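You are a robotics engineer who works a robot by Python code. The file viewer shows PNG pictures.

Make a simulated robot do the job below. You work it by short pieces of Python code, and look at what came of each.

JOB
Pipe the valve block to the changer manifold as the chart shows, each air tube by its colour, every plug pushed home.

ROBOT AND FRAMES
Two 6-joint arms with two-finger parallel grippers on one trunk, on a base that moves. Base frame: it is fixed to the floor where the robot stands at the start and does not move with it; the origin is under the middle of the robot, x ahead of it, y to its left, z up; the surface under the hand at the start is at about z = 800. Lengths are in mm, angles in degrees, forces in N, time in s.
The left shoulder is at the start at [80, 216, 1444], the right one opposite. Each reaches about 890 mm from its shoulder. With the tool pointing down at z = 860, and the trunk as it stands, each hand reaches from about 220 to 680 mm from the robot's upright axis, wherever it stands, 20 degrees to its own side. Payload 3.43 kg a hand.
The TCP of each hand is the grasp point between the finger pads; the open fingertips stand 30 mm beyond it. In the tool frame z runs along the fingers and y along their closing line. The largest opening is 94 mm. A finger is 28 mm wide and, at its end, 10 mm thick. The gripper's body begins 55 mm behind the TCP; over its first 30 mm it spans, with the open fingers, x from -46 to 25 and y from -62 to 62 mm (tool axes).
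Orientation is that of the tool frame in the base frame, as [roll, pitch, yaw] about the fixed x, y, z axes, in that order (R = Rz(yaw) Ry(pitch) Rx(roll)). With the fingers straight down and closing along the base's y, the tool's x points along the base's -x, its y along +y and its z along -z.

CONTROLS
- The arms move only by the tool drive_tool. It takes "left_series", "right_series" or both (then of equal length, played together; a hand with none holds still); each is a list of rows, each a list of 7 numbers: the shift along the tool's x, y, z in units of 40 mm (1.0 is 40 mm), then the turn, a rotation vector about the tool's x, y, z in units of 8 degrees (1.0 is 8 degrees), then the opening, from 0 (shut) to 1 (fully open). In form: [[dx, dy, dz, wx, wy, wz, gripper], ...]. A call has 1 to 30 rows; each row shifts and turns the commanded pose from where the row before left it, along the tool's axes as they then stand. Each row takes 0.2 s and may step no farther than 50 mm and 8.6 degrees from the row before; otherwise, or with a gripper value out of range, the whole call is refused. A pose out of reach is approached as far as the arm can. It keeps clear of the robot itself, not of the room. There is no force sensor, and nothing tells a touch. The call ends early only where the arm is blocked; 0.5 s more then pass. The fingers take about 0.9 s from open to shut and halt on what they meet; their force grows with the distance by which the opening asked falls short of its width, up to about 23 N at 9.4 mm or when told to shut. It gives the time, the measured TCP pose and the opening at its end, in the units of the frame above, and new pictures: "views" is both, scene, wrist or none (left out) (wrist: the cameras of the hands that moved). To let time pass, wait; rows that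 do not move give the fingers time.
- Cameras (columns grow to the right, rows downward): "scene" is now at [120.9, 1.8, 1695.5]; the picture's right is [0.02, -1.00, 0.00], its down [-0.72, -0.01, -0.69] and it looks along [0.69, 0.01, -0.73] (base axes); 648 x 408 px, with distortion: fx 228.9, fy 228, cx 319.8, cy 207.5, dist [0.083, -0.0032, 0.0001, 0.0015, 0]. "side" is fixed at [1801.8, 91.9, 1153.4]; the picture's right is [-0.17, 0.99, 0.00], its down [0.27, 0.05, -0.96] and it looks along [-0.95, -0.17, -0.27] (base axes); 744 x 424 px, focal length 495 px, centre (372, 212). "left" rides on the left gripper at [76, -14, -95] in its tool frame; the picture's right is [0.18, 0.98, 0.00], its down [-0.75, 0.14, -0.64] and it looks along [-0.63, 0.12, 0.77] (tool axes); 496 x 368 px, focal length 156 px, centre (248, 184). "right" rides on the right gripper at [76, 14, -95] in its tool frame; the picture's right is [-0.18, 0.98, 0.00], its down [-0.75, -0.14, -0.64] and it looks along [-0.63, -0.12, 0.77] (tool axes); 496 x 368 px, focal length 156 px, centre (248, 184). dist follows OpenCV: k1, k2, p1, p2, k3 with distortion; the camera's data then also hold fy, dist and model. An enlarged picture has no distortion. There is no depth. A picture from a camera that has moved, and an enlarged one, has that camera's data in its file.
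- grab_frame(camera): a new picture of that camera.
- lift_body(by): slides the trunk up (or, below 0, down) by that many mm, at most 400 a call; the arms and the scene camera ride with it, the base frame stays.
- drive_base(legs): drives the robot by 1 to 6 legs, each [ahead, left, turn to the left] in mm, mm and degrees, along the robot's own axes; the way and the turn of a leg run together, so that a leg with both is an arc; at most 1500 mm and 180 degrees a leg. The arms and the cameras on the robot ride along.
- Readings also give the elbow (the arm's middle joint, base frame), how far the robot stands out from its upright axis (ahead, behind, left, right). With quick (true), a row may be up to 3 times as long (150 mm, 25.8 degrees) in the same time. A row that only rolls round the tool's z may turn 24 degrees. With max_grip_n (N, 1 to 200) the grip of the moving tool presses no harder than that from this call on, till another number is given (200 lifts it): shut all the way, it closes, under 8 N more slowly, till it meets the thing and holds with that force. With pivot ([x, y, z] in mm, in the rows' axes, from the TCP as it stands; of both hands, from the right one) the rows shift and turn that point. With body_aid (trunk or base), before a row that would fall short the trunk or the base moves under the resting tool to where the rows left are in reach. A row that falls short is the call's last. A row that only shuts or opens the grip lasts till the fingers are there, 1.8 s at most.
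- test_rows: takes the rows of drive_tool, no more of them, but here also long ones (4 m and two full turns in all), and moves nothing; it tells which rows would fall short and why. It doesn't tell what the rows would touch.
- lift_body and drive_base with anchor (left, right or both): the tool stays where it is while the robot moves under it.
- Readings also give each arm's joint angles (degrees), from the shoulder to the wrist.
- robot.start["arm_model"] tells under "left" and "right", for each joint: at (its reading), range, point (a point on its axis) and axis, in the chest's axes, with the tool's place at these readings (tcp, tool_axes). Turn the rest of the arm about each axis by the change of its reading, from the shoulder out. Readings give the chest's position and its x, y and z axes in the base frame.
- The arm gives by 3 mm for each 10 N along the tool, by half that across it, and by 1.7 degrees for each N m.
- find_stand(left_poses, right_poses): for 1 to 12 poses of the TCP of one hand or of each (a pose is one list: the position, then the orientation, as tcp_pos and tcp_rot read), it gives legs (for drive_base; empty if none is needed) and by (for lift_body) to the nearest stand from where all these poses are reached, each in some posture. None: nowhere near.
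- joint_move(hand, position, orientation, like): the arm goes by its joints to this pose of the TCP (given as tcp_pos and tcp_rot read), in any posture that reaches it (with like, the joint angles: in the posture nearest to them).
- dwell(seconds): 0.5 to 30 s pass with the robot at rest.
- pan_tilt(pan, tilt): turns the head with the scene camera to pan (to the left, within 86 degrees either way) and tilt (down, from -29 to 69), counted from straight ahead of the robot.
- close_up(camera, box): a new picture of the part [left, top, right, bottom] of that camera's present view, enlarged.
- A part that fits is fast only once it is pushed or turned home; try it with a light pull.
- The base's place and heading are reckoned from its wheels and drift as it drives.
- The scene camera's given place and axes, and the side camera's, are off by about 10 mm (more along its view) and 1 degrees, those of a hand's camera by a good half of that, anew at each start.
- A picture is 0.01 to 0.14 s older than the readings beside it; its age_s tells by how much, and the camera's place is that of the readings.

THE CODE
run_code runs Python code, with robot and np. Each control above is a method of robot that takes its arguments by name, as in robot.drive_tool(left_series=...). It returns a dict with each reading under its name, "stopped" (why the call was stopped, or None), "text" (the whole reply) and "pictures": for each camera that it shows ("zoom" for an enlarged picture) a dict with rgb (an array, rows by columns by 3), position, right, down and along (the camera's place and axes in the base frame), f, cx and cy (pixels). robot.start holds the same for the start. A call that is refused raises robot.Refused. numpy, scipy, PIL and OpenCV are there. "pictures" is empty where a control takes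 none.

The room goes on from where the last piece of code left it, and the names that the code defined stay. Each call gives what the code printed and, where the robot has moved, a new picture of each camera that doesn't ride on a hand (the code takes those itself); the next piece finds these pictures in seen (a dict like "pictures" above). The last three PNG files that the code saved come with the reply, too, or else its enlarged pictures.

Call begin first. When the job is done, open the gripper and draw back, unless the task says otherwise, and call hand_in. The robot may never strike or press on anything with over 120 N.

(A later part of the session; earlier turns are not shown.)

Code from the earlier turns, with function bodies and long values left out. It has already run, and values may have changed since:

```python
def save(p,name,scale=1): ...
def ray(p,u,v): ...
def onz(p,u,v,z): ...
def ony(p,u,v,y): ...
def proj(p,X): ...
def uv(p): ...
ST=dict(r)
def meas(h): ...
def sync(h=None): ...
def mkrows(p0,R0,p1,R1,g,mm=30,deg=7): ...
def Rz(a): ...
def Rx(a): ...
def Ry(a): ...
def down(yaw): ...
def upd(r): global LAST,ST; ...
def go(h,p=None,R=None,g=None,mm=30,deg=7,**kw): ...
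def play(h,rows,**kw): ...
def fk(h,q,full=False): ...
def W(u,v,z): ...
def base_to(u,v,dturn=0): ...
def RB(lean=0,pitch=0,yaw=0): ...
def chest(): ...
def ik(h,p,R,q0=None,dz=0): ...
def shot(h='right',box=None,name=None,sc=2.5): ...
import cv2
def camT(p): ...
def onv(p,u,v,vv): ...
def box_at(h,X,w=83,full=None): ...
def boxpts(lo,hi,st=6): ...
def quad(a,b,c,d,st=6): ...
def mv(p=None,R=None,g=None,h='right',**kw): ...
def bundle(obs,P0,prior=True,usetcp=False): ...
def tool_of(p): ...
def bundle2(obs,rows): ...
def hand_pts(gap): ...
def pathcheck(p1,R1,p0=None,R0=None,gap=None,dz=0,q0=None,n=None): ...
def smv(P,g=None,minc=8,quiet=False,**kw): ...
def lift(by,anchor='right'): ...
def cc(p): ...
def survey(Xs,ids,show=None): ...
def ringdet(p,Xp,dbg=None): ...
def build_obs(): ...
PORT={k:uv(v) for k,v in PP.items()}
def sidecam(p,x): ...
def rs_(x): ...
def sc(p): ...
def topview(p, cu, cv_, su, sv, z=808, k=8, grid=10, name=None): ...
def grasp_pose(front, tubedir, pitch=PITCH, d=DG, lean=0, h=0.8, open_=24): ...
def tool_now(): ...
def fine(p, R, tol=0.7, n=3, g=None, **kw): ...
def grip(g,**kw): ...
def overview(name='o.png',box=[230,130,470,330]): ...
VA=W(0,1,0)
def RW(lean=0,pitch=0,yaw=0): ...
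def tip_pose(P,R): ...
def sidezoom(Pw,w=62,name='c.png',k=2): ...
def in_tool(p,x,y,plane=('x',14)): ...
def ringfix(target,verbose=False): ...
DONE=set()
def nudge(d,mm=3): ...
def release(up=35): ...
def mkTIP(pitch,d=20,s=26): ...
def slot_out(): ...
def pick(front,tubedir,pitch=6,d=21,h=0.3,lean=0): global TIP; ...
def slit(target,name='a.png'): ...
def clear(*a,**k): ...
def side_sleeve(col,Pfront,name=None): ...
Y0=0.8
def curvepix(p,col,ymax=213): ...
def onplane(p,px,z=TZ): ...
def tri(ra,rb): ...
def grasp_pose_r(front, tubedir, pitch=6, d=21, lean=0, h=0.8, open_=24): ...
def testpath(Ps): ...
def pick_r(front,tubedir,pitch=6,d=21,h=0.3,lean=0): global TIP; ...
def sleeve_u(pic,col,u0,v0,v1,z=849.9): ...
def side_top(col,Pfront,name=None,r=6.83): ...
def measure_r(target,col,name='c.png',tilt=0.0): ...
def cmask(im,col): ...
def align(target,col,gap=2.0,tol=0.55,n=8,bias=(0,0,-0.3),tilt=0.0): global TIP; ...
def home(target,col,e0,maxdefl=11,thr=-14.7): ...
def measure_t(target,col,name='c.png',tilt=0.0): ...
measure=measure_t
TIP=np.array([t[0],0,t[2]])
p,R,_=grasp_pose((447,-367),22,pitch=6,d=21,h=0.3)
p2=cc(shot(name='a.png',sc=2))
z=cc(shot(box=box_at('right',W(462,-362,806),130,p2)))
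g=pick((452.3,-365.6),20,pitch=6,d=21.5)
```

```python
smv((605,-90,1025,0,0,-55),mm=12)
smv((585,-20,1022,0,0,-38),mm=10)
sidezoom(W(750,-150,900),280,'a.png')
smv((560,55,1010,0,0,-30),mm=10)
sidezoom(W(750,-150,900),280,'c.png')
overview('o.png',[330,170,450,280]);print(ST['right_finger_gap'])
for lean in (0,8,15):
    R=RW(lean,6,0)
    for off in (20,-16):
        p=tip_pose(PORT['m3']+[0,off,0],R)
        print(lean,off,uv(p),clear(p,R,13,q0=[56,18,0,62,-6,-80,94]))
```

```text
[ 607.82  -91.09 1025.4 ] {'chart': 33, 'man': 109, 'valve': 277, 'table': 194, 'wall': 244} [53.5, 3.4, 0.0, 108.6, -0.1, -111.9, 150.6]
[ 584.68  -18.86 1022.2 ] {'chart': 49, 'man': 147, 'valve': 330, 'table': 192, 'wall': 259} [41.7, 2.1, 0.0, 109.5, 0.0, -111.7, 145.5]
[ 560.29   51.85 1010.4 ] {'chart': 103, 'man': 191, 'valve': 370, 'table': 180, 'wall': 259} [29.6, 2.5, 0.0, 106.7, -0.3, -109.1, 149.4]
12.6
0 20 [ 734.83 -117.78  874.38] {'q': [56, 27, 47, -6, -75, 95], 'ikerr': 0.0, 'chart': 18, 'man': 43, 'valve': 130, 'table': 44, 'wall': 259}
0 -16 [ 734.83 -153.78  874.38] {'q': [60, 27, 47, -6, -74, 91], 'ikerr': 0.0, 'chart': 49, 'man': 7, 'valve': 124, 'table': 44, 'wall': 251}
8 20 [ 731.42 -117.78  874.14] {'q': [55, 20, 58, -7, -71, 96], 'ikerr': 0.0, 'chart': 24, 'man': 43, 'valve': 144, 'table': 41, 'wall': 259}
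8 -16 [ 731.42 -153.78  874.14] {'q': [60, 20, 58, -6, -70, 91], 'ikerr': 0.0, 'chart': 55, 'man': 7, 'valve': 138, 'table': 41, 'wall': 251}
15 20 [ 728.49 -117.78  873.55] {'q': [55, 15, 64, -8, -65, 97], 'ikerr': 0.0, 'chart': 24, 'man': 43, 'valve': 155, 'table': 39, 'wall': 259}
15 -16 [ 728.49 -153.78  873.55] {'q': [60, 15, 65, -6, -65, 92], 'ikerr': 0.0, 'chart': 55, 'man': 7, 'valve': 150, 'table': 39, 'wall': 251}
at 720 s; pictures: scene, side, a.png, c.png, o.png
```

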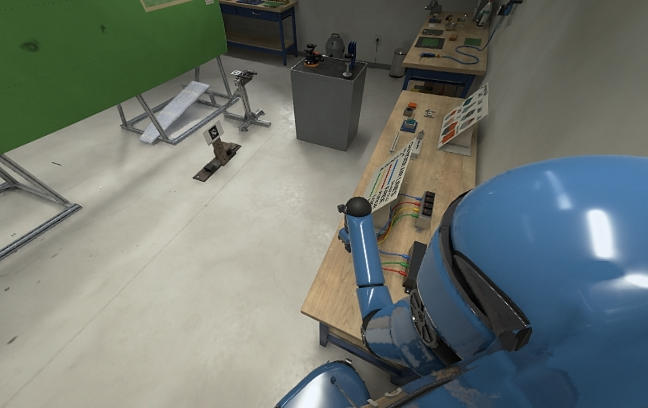

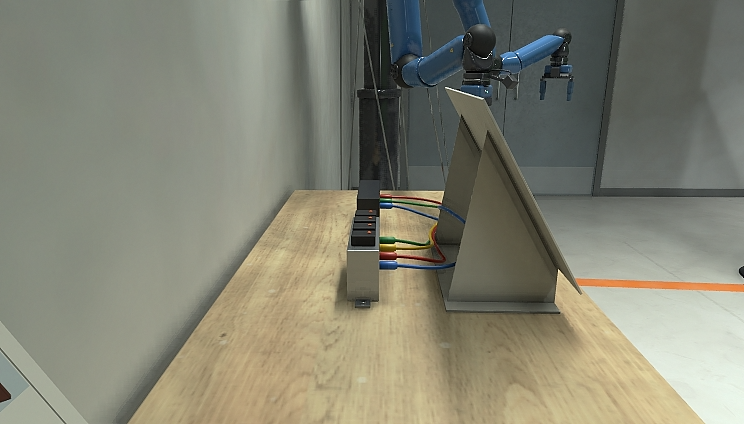

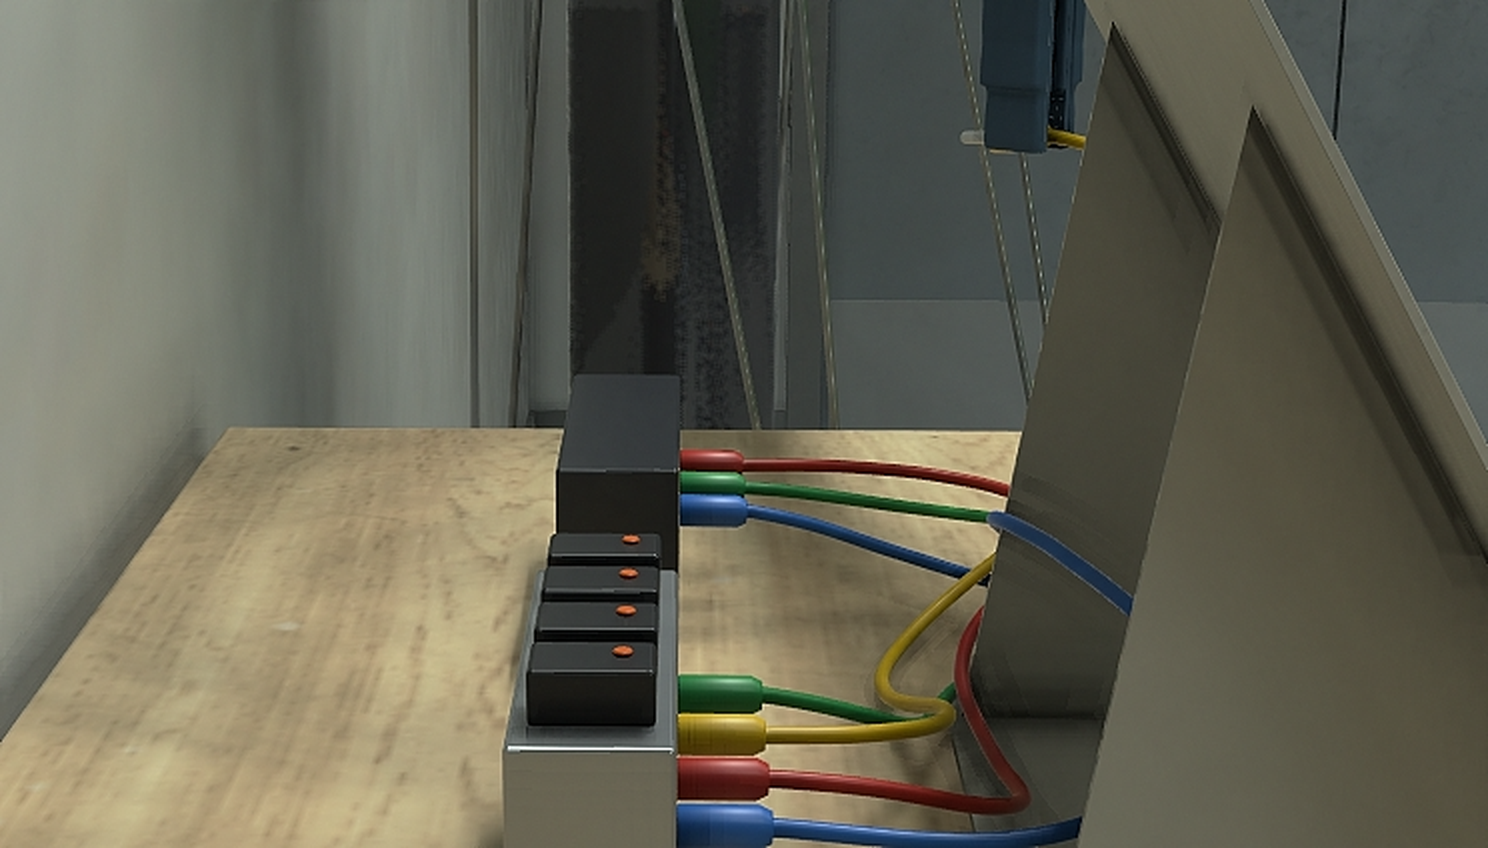

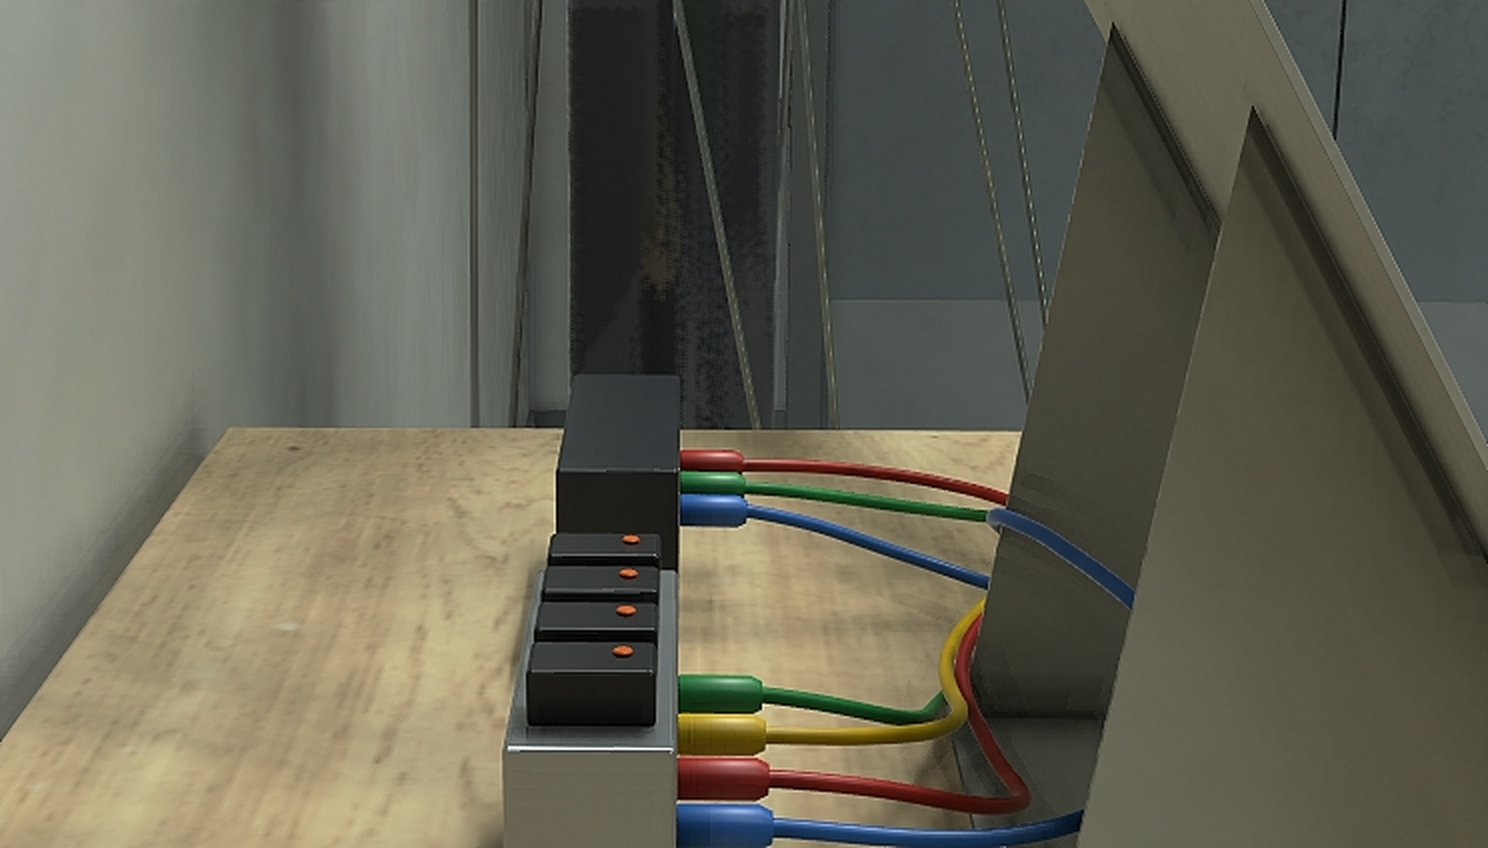

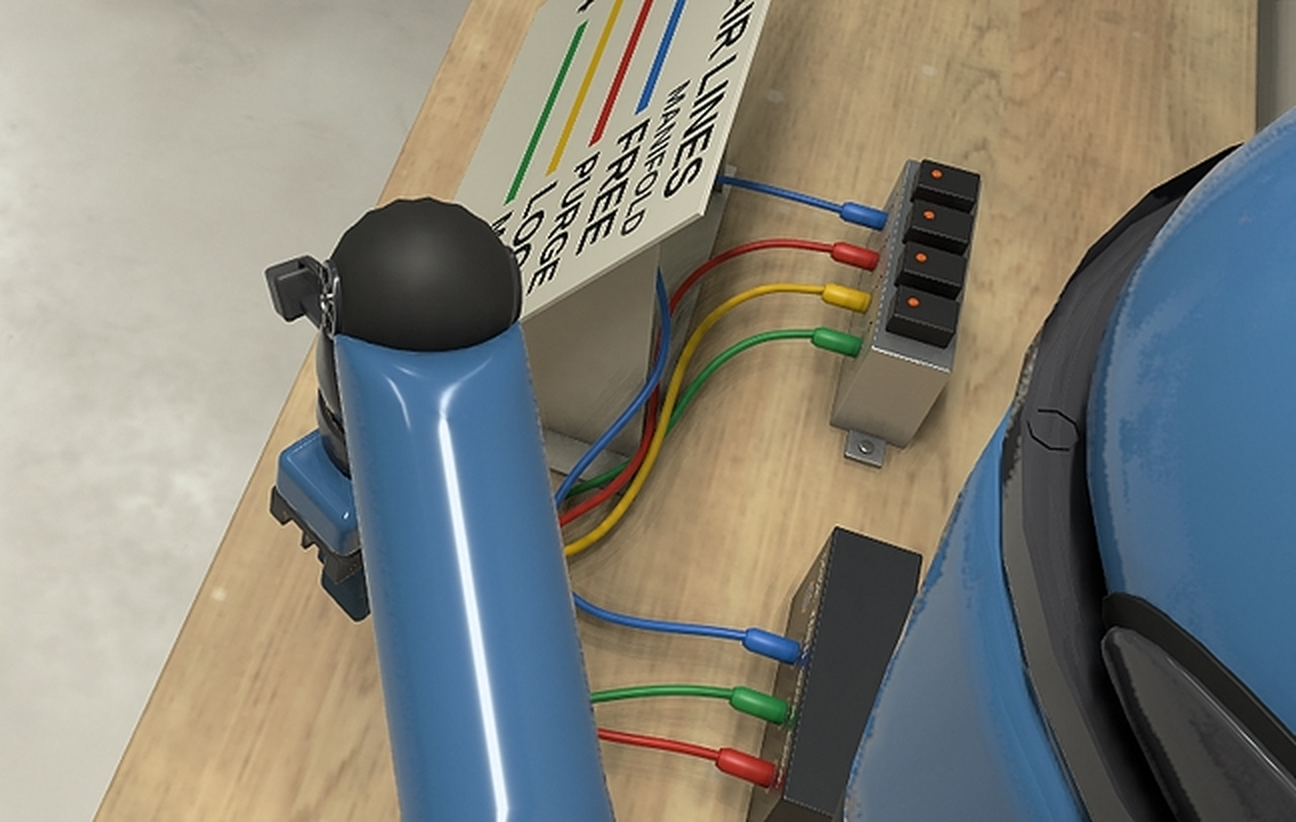

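```python
smv((562,0,950,0,6,-15),mm=12)
smv((610,-85,925,0,6,0),mm=12)
overview('a.png',[330,170,450,280])
smv((675,-122,915,RW(5,6,0)),mm=10)
smv((730,-124,908,RW(5,6,0)),mm=8)
overview('o.png',[330,170,450,280])
p2=cc(shot(name='b.png',sc=2))
```

```text
[561.61   2.28 951.2 ] {'chart': 115, 'man': 161, 'valve': 350, 'table': 119, 'wall': 259} [34.7, 0.3, 0.0, 98.4, -4.5, -102.5, 128.5]
[609.73 -84.5  925.4 ] {'chart': 85, 'man': 76, 'valve': 269, 'table': 94, 'wall': 259} [49.1, 2.6, 0.0, 91.1, -6.4, -94.5, 99.4]
[ 674.72 -122.57  913.  ] {'chart': 36, 'man': 38, 'valve': 205, 'table': 83, 'wall': 259} [55.7, 10.1, 0.0, 79.7, -6.1, -85.4, 94.2]
[ 731.79 -125.13  909.3 ] {'chart': 13, 'man': 36, 'valve': 155, 'table': 76, 'wall': 259} [56.5, 20.1, 0.0, 64.7, -6.1, -80.4, 93.4]
at 728 s; pictures: scene, side, a.png, o.png, b.png
```

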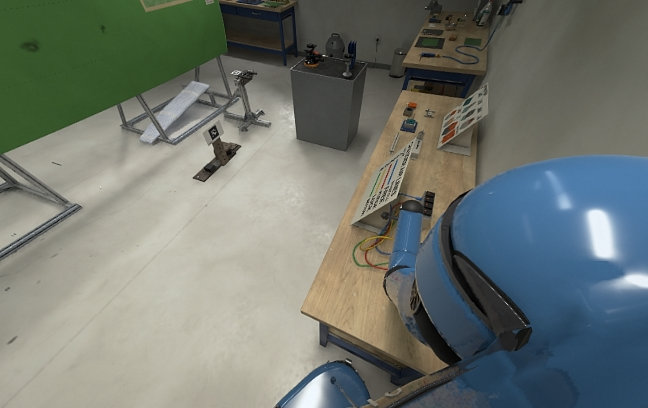

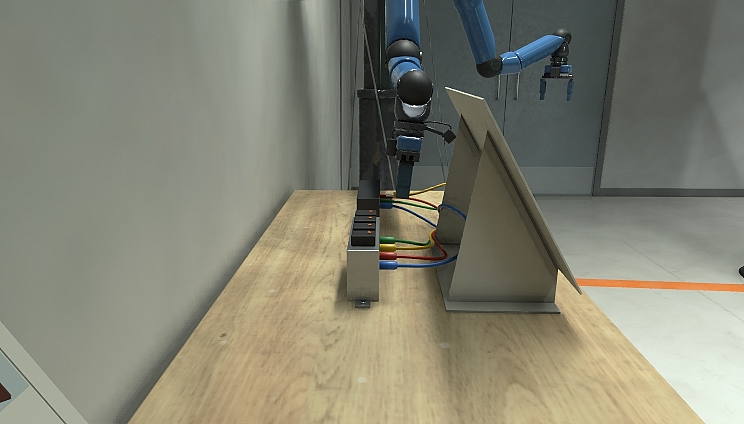

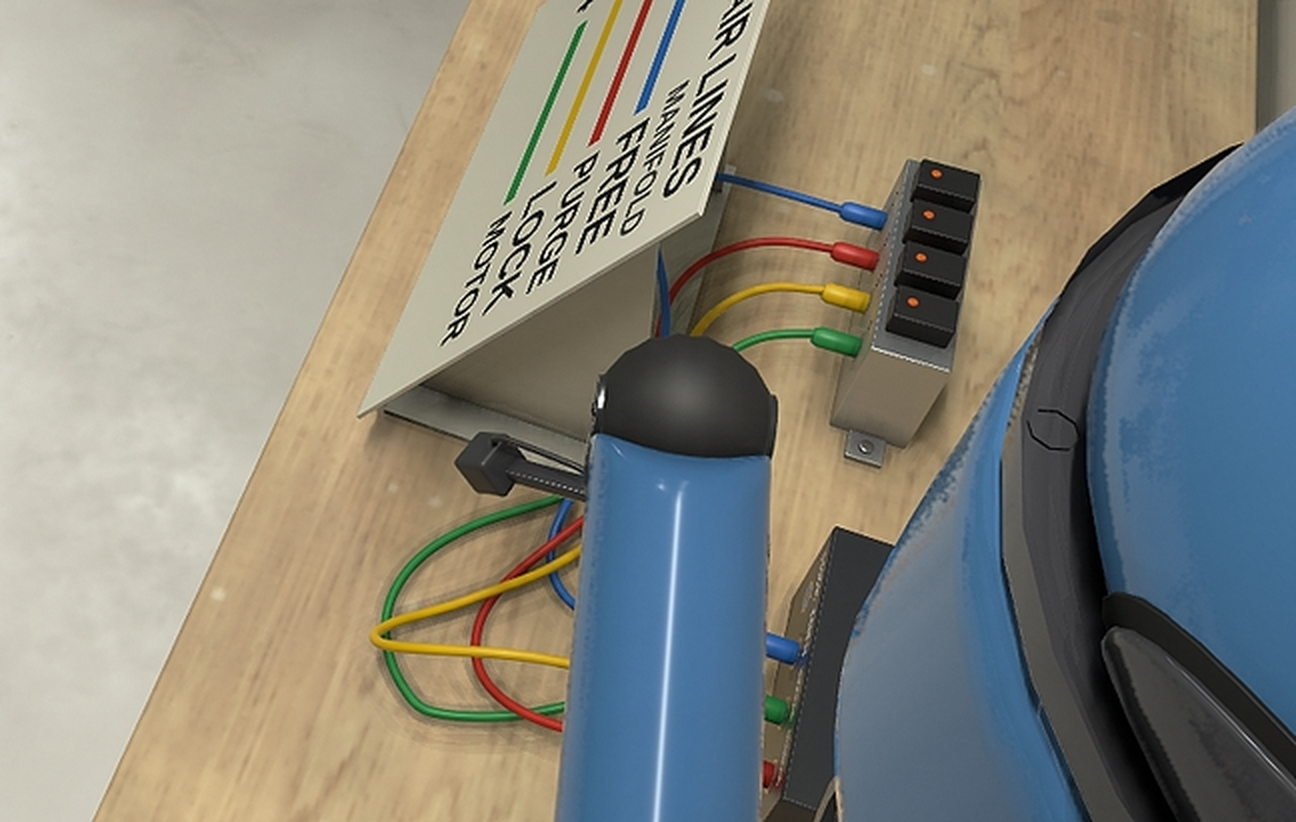

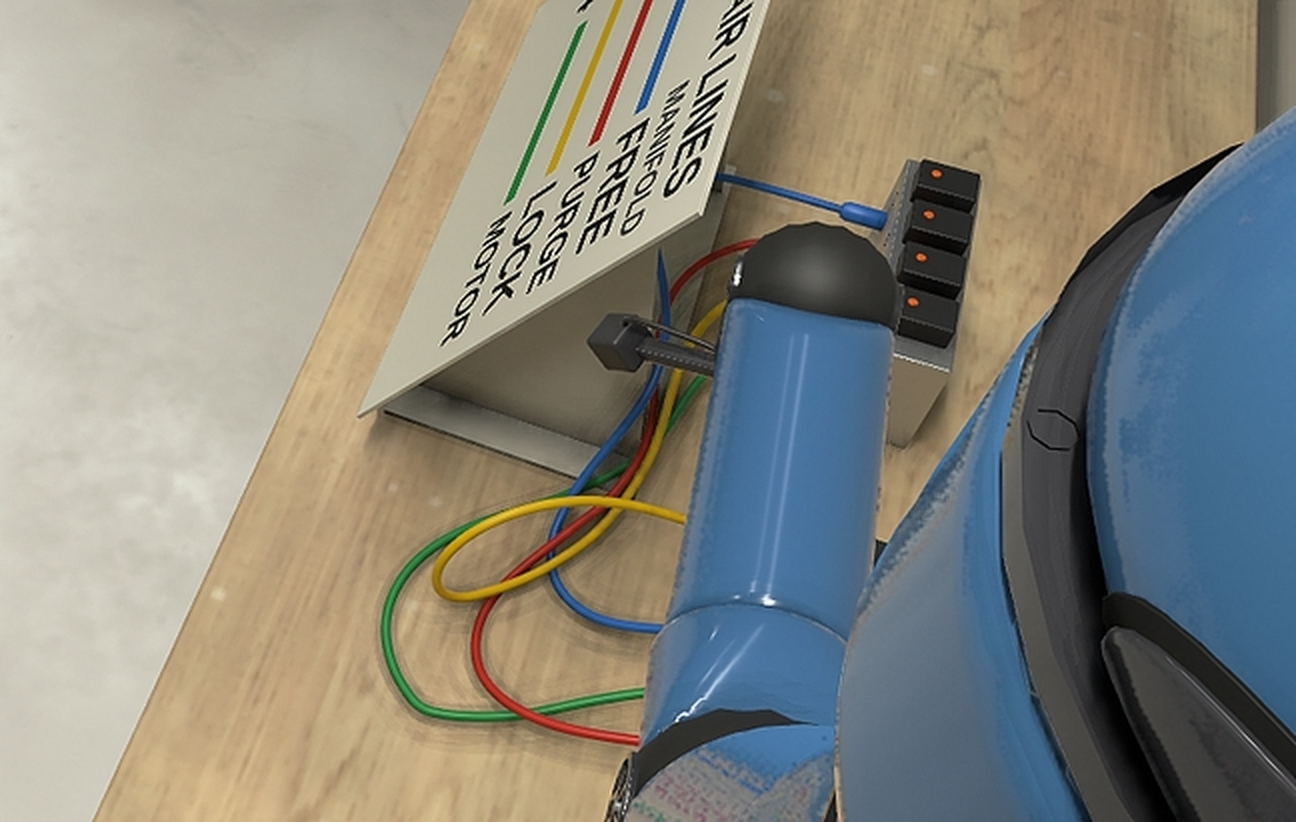

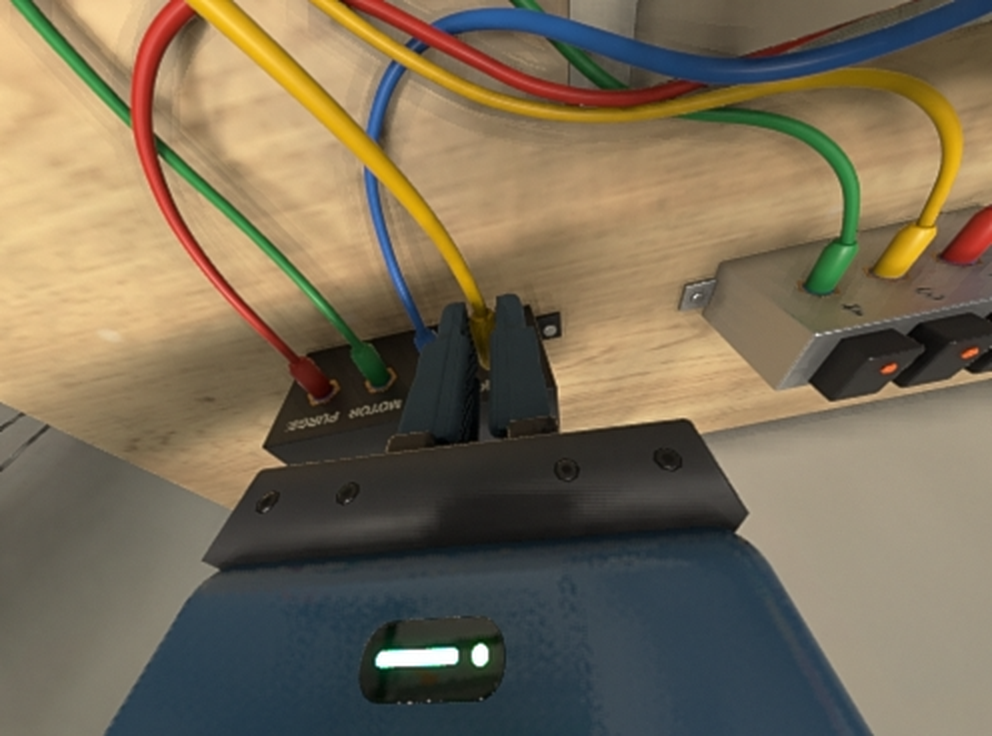

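```python
R=RW(4,6,0);p=tip_pose(PORT['m3']+[0,12,0],R);smv((*uv(p),R),mm=6)
REFS=[('m1','green'),('m0','red')]
e,t=measure('m3','yellow');
slit('m3')
```

```text
[ 730.82 -124.88  874.5 ] {'chart': 21, 'man': 35, 'valve': 135, 'table': 42, 'wall': 259} [56.3, 22.7, 0.0, 54.1, -6.4, -73.0, 94.4]
tip-port [-1.24 14.9  -0.5 ] refs [(np.float64(0.95), np.float64(17.9)), (np.float64(1.05), np.float64(20.7))] dia 12.8 tip in tool [-35.21   0.54  29.17] tool [ 731.03 -124.44  874.62]
px per mm 15.586282872013552
at 730 s; pictures: scene, side, c.png, a.png
```

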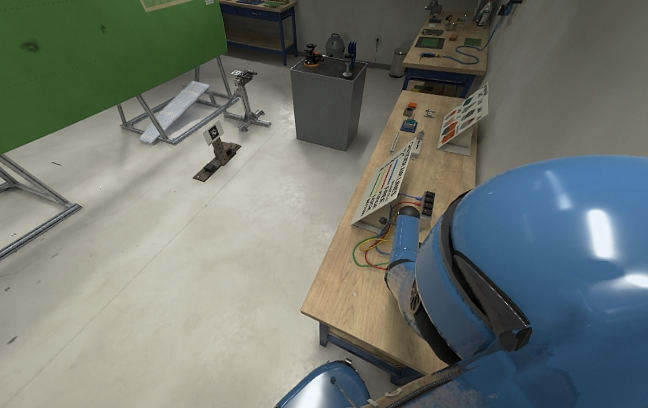

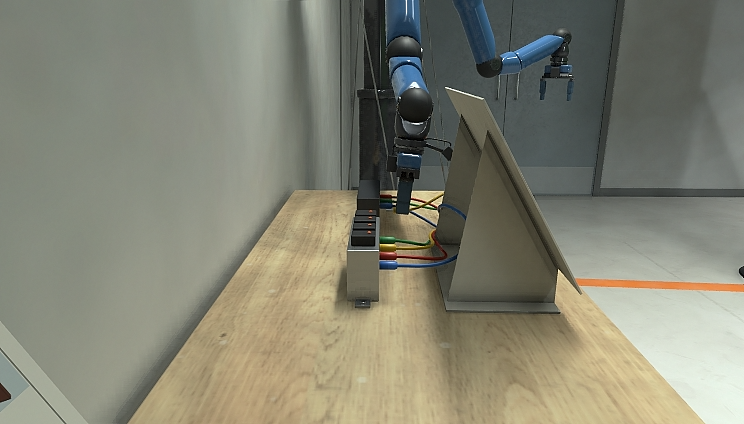

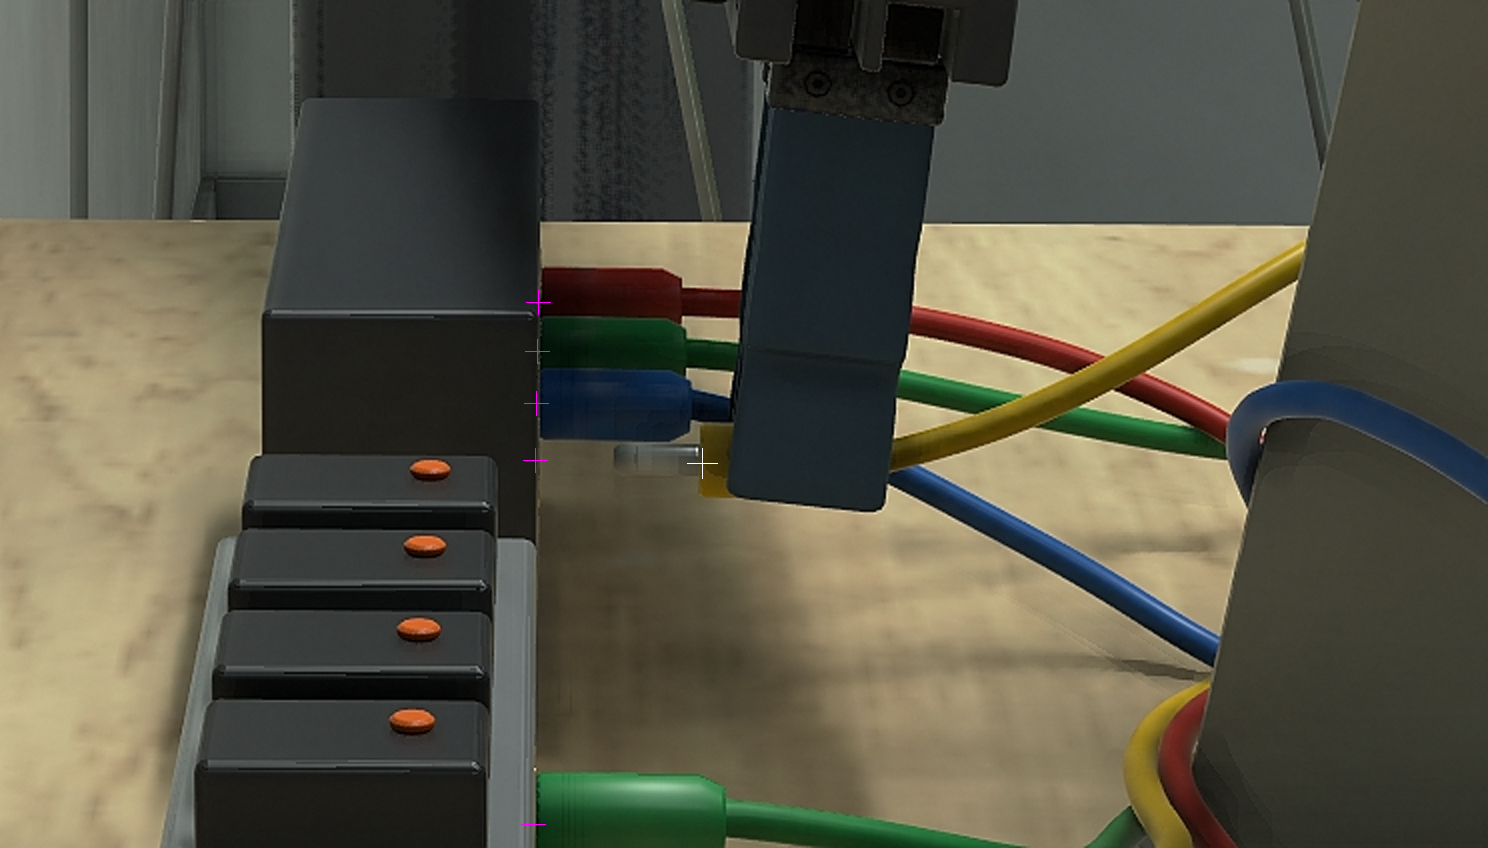

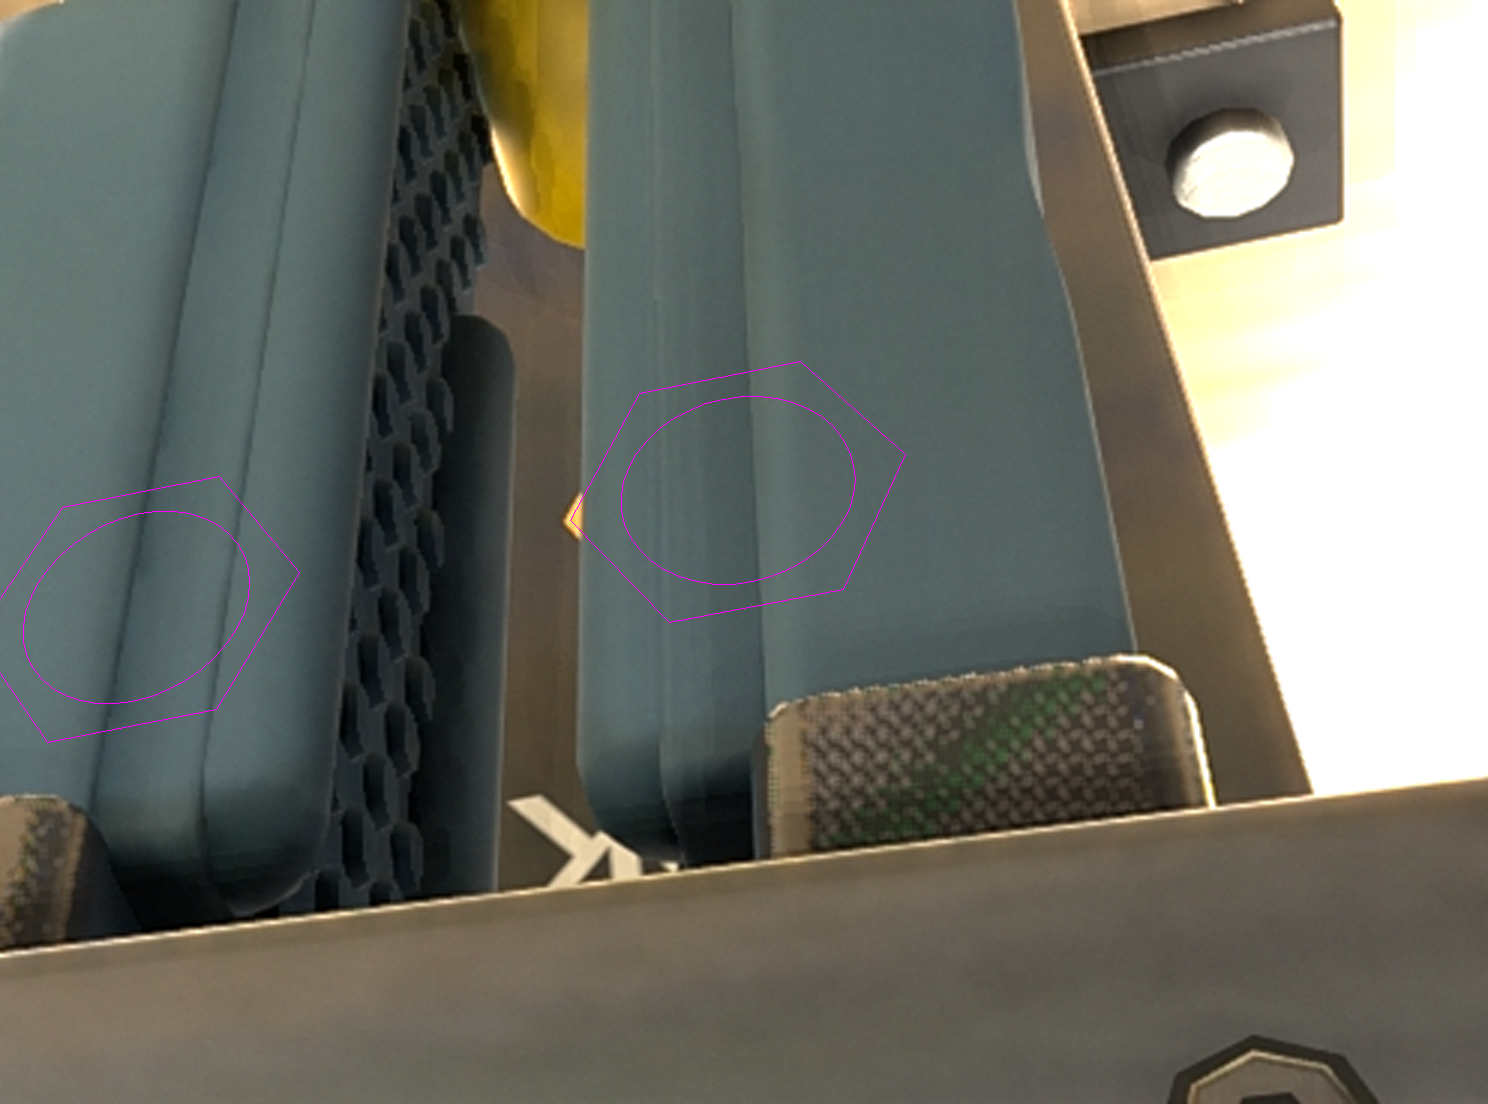

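```python
def side_bot(col,Pfront,name=None,r=6.75):
    z=sidezoom(Pfront+W(0,10,5),124,None);q=proj(z,Pfront);k=z['f']/((Pfront-z['position'])@z['along'])
    m=cmask(z['rgb'],col).astype(np.uint8)
    x0,x1,y0,y1=[int(t) for t in(q[0]-6*k,q[0]+9*k,q[1]-11*k,q[1]+11*k)];y0=max(y0,0)
    sub=m[y0:y1,x0:x1];n,lab,st,_=cv2.connectedComponentsWithStats(sub)
    sub=lab==1+np.argmax(st[1:,4]);colsum=sub.sum(0);xf=np.argmax(colsum>7.5*k)
    sel=slice(xf+2,xf+max(5,int(2.3*k)));rows=sub[:,sel].mean(1)
    i=len(rows)-1-np.argmax(rows[::-1]>0.9);yb=i+1+rows[i+1:i+4].sum();yc=yb-r*k;hgt=rows.sum()/k
    band=sub[int(yc+3.5*k):int(yc+5.8*k),max(xf-4,0):xf+4];xe=xf+4-band.mean(0).sum()
    pix=np.array([x0+xe,y0+yc])
    if name:
        im=cv2.resize(z['rgb'],None,fx=2,fy=2,interpolation=cv2.INTER_CUBIC);cv2.drawMarker(im,tuple(int(t*2) for t in pix),(255,255,255),cv2.MARKER_CROSS,30,1)
        for key,P in PORT.items(): cv2.drawMarker(im,tuple(int(t*2) for t in proj(z,W(*P))),(255,0,255),cv2.MARKER_CROSS,24,1)
        save(im,name)
    return z,pix,hgt
def measure_y(target,col,name='c.png',tilt=0.0):
    full=cc(shot())
    try:
        z=cc(shot(box=box_at('right',W(*(PORT['m1']+[0,14,0])),83,full)))
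        ub,wb=sleeve_u(z,'green',PORT['m1'][0],-167,-160);g_=PORT['m1'][0]-ub
    except Exception: g_,wb=0.5,0
    pt,Rt=full['tool'];ey=float(np.clip(0.6*(g_-0.4),-0.8,0.8))
    front=pt+Rt@TIP+16*VA
    zz,pix,hgt=side_bot(col,front,name)
    o,d=ray(zz,*pix);n=Rt[:,1];F=o+d*(((pt+n*(Y0+ey))-o)@n)/(d@n)
    tip=F-16*VA+np.array([0,0,16*np.sin(np.radians(tilt))]);err=uv(tip)-PORT[target]
    print('tip-port',err,'ref',round(g_,2),round(wb,1),'dia',round(hgt,1),'tip in tool',Rt.T@(tip-pt),'tool',uv(pt))
    return err,Rt.T@(tip-pt)
measure=measure_y
e,t=measure('m3','yellow');TIP=np.array([t[0],0,t[2]])
nudge([0.5,-6,0])
okk=align('m3','yellow',gap=2.3,bias=np.array([0.1,0,0.3]));print(okk)
slit('m3')
```

```text
tip-port [-0.77 14.5   0.36] ref 0.95 17.9 dia 12.7 tip in tool [-35.7    1.07  28.4 ] tool [ 731.03 -124.44  874.62]
tip-port [ 0.22  8.79 -0.2 ] ref -0.4 18.0 dia 11.6 tip in tool [-35.79   0.27  27.97] tool [ 732.88 -130.09  873.68]
tip-port [0.23 2.3  0.87] ref 0.0 17.8 dia 12.2 tip in tool [-35.37   0.5   27.9 ] tool [ 732.63 -137.    874.7 ]
tip-port [ 0.66  2.   -0.2 ] ref 0.0 18.0 dia 12.3 tip in tool [-35.35   0.5   28.09] tool [ 733.06 -137.33  873.86]
tip-port [ 0.34  2.37 -0.2 ] ref -0.1 18.0 dia 12.3 tip in tool [-35.03   0.44  27.94] tool [ 732.81 -137.3   873.76]
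True
px per mm 16.586309233139534
at 733 s; pictures: scene, side, c.png, a.png
```

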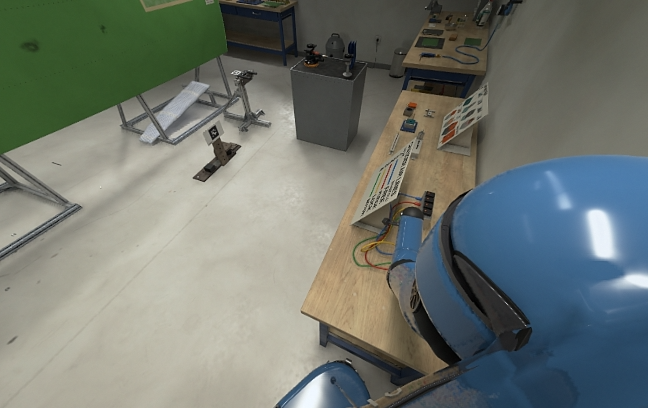

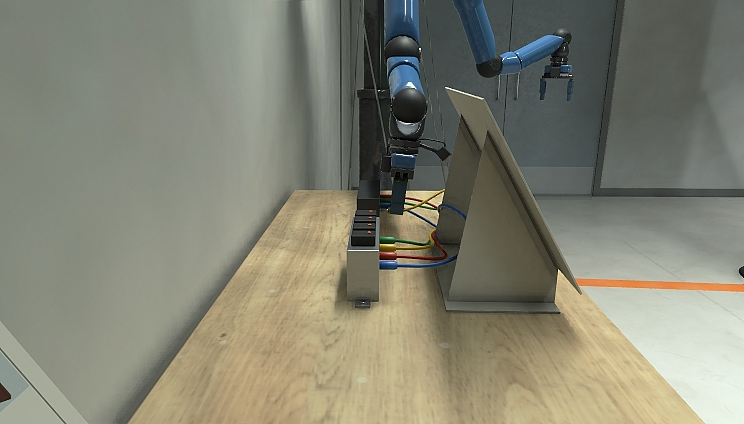

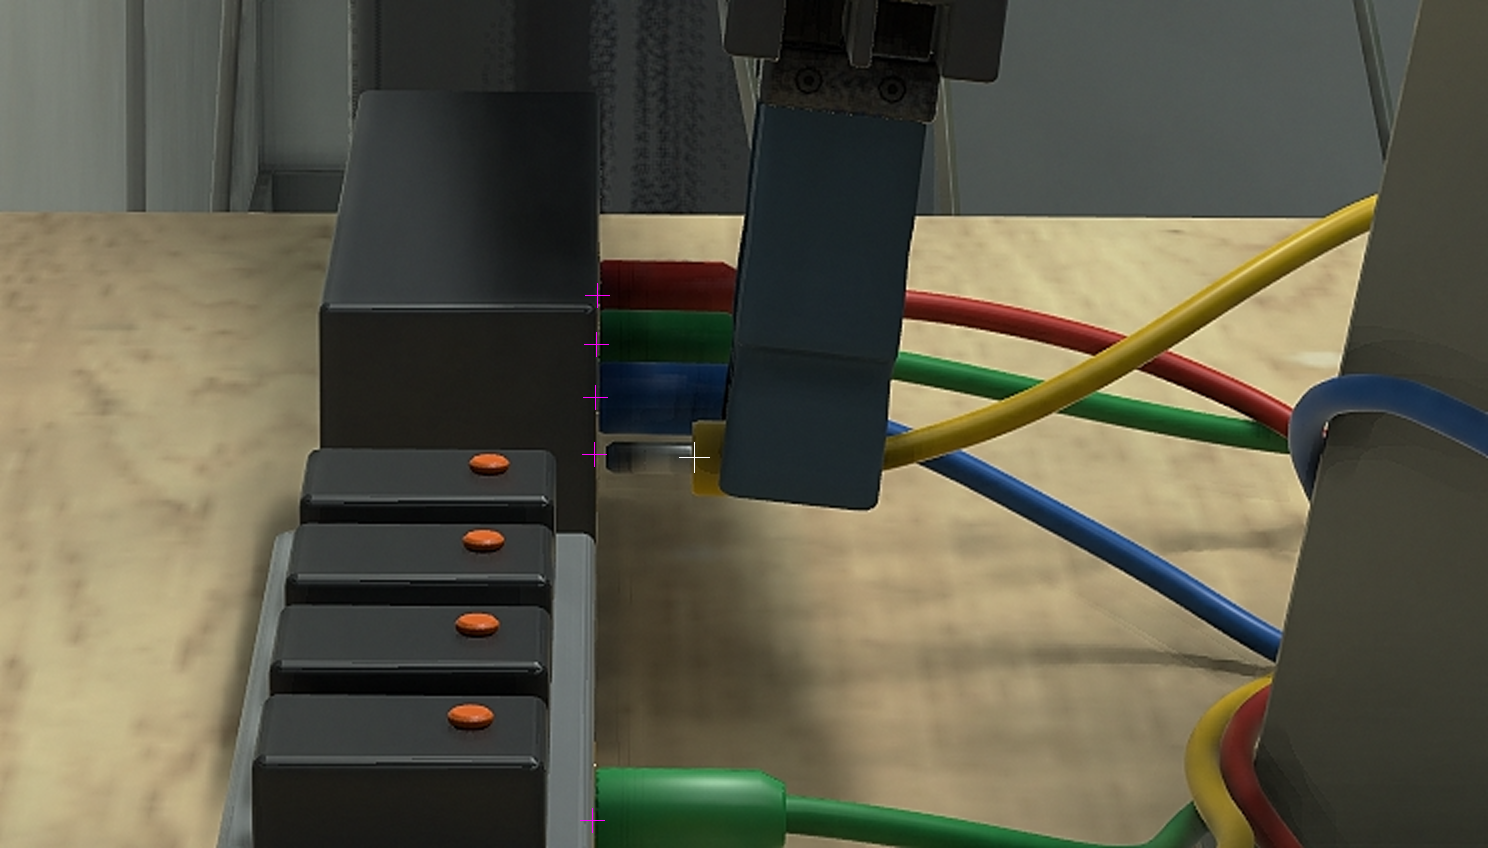

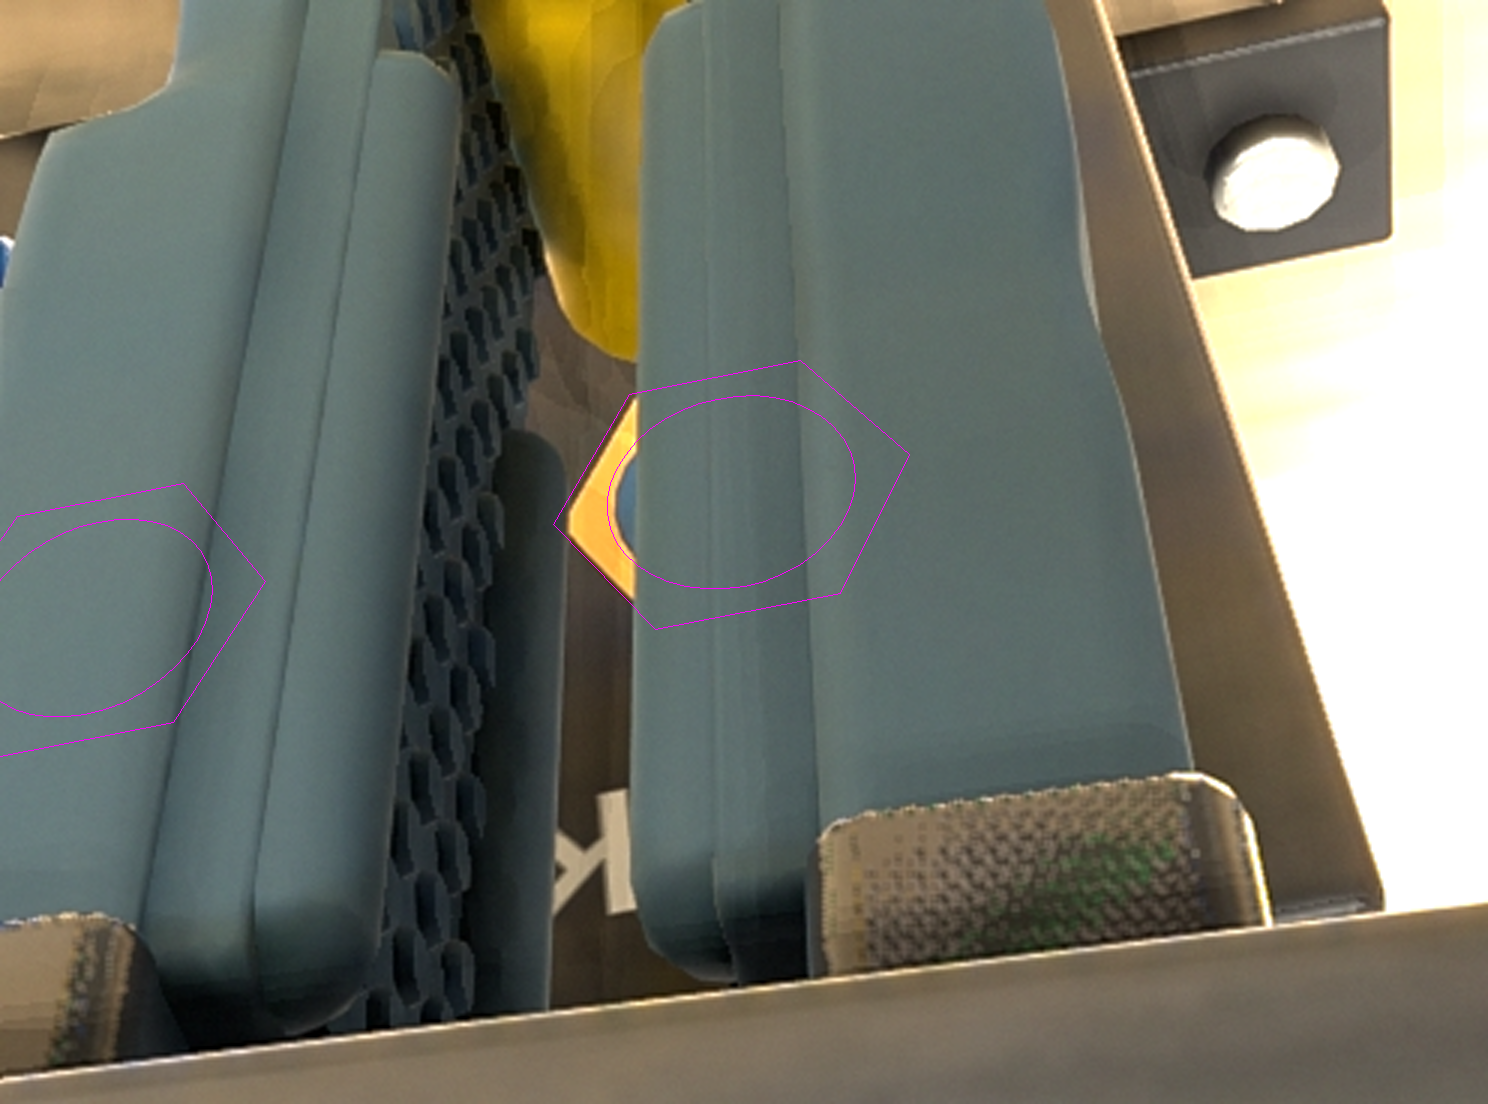

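```python
nudge([0.6,-1,0.3],mm=1.5)
nudge([0,-6,0],mm=1.5)
e,t=measure('m3','yellow')
```

```text
tip-port [ 0.44 -3.91  0.52] ref -0.75 17.9 dia 12.4 tip in tool [-34.77   0.05  27.44] tool [ 733.34 -143.9   874.06]
at 735 s; pictures: scene, side, c.png
```

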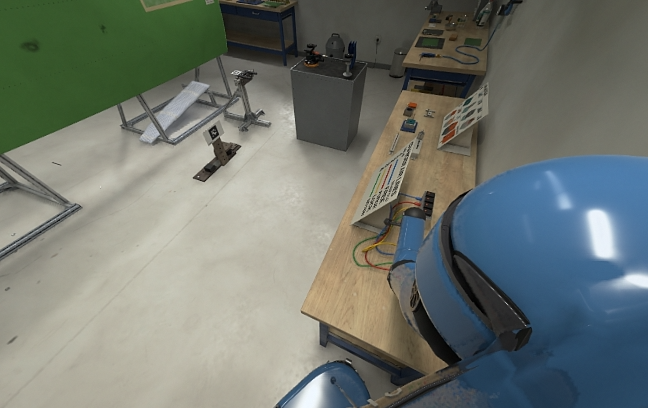

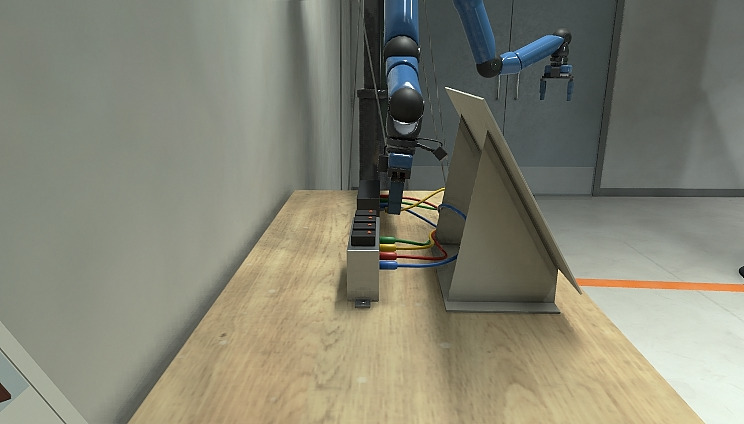

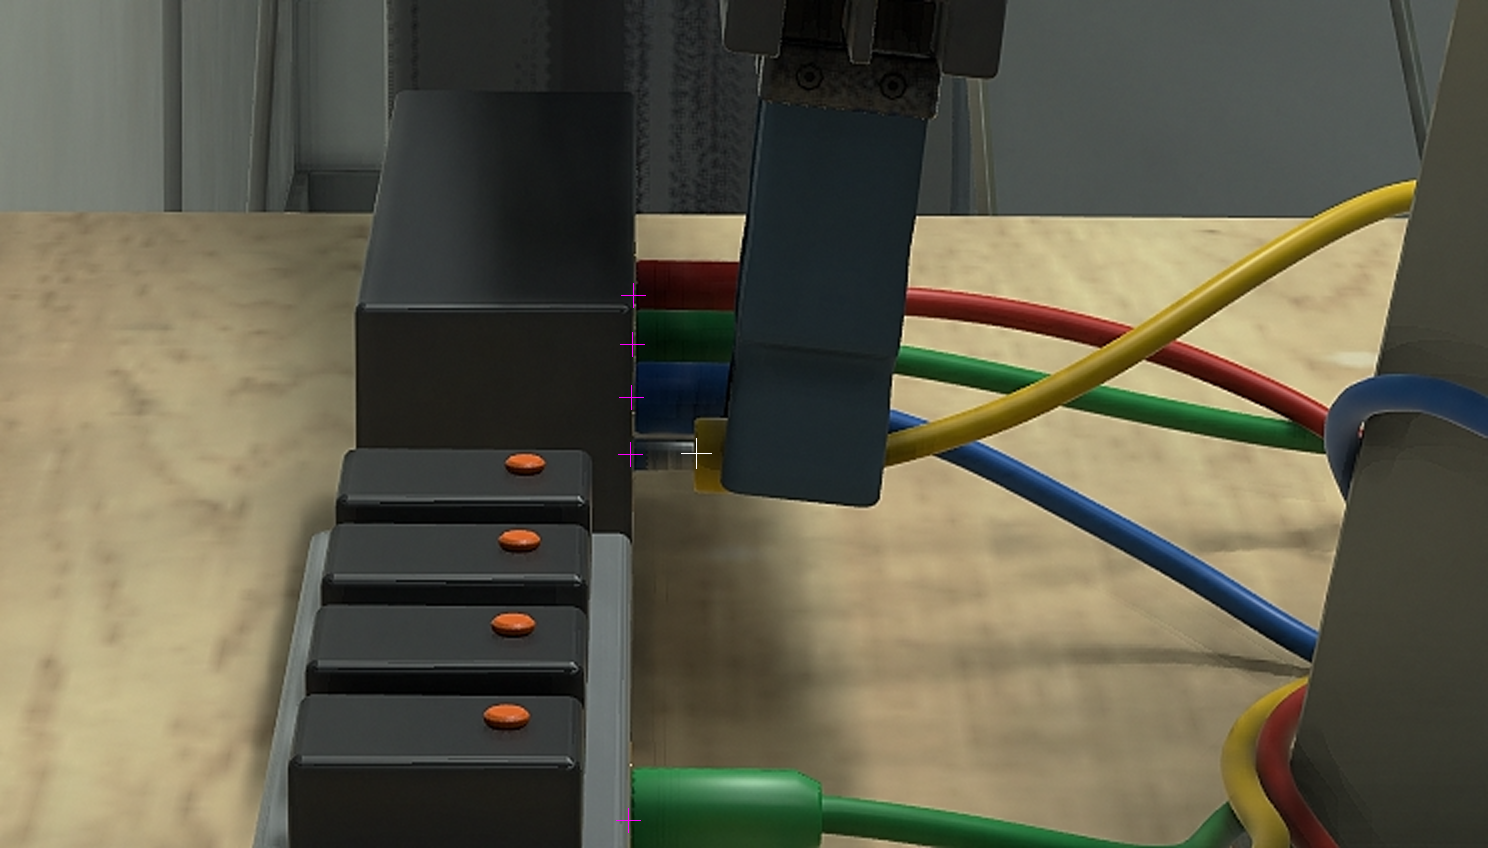

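```python
ok=home('m3','yellow',e[1]);print(ok)
```

```text
tip-port [ 0.11 -6.11  0.39] ref -0.75 17.7 dia 12.7 tip in tool [-34.78   0.02  27.25] tool [ 732.96 -146.14  873.79]
tip-port [-0.01 -8.69  0.32] ref -0.45 17.7 dia 12.9 tip in tool [-36.12   0.2   27.46] tool [ 732.66 -147.38  873.8 ]
tip-port [ 0.48 -9.47  0.4 ] ref 0.15 17.9 dia 13.0 tip in tool [-35.15   0.57  28.11] tool [ 732.78 -149.16  874.74]
tip-port [  0.75 -10.54   0.52] ref -1.2 17.8 dia 13.0 tip in tool [-35.5   -0.06  27.52] tool [ 733.76 -149.97  874.35]
tip-port [  0.2  -14.24   0.25] ref -1.35 17.7 dia 13.2 tip in tool [-34.53  -0.1   26.82] tool [ 733.18 -154.71  873.49]
tip-port [ -0.15 -15.14   0.19] ref 0.2 17.8 dia 12.9 tip in tool [-35.68   0.57  27.7 ] tool [ 732.03 -154.4   874.15]
tip-port [ -0.1  -15.2    0.21] ref 0.35 17.7 dia 12.9 tip in tool [-35.64   0.67  27.72] tool [ 732.04 -154.52  874.22]
tip-port [  0.21 -15.29   0.24] ref 0.2 18.0 dia 13.0 tip in tool [-35.72   0.69  28.19] tool [ 732.68 -154.11  874.18]
depth pushed -15.20253578207948 after pull -15.291698189188196
True
at 745 s; pictures: scene, side, c.png
```

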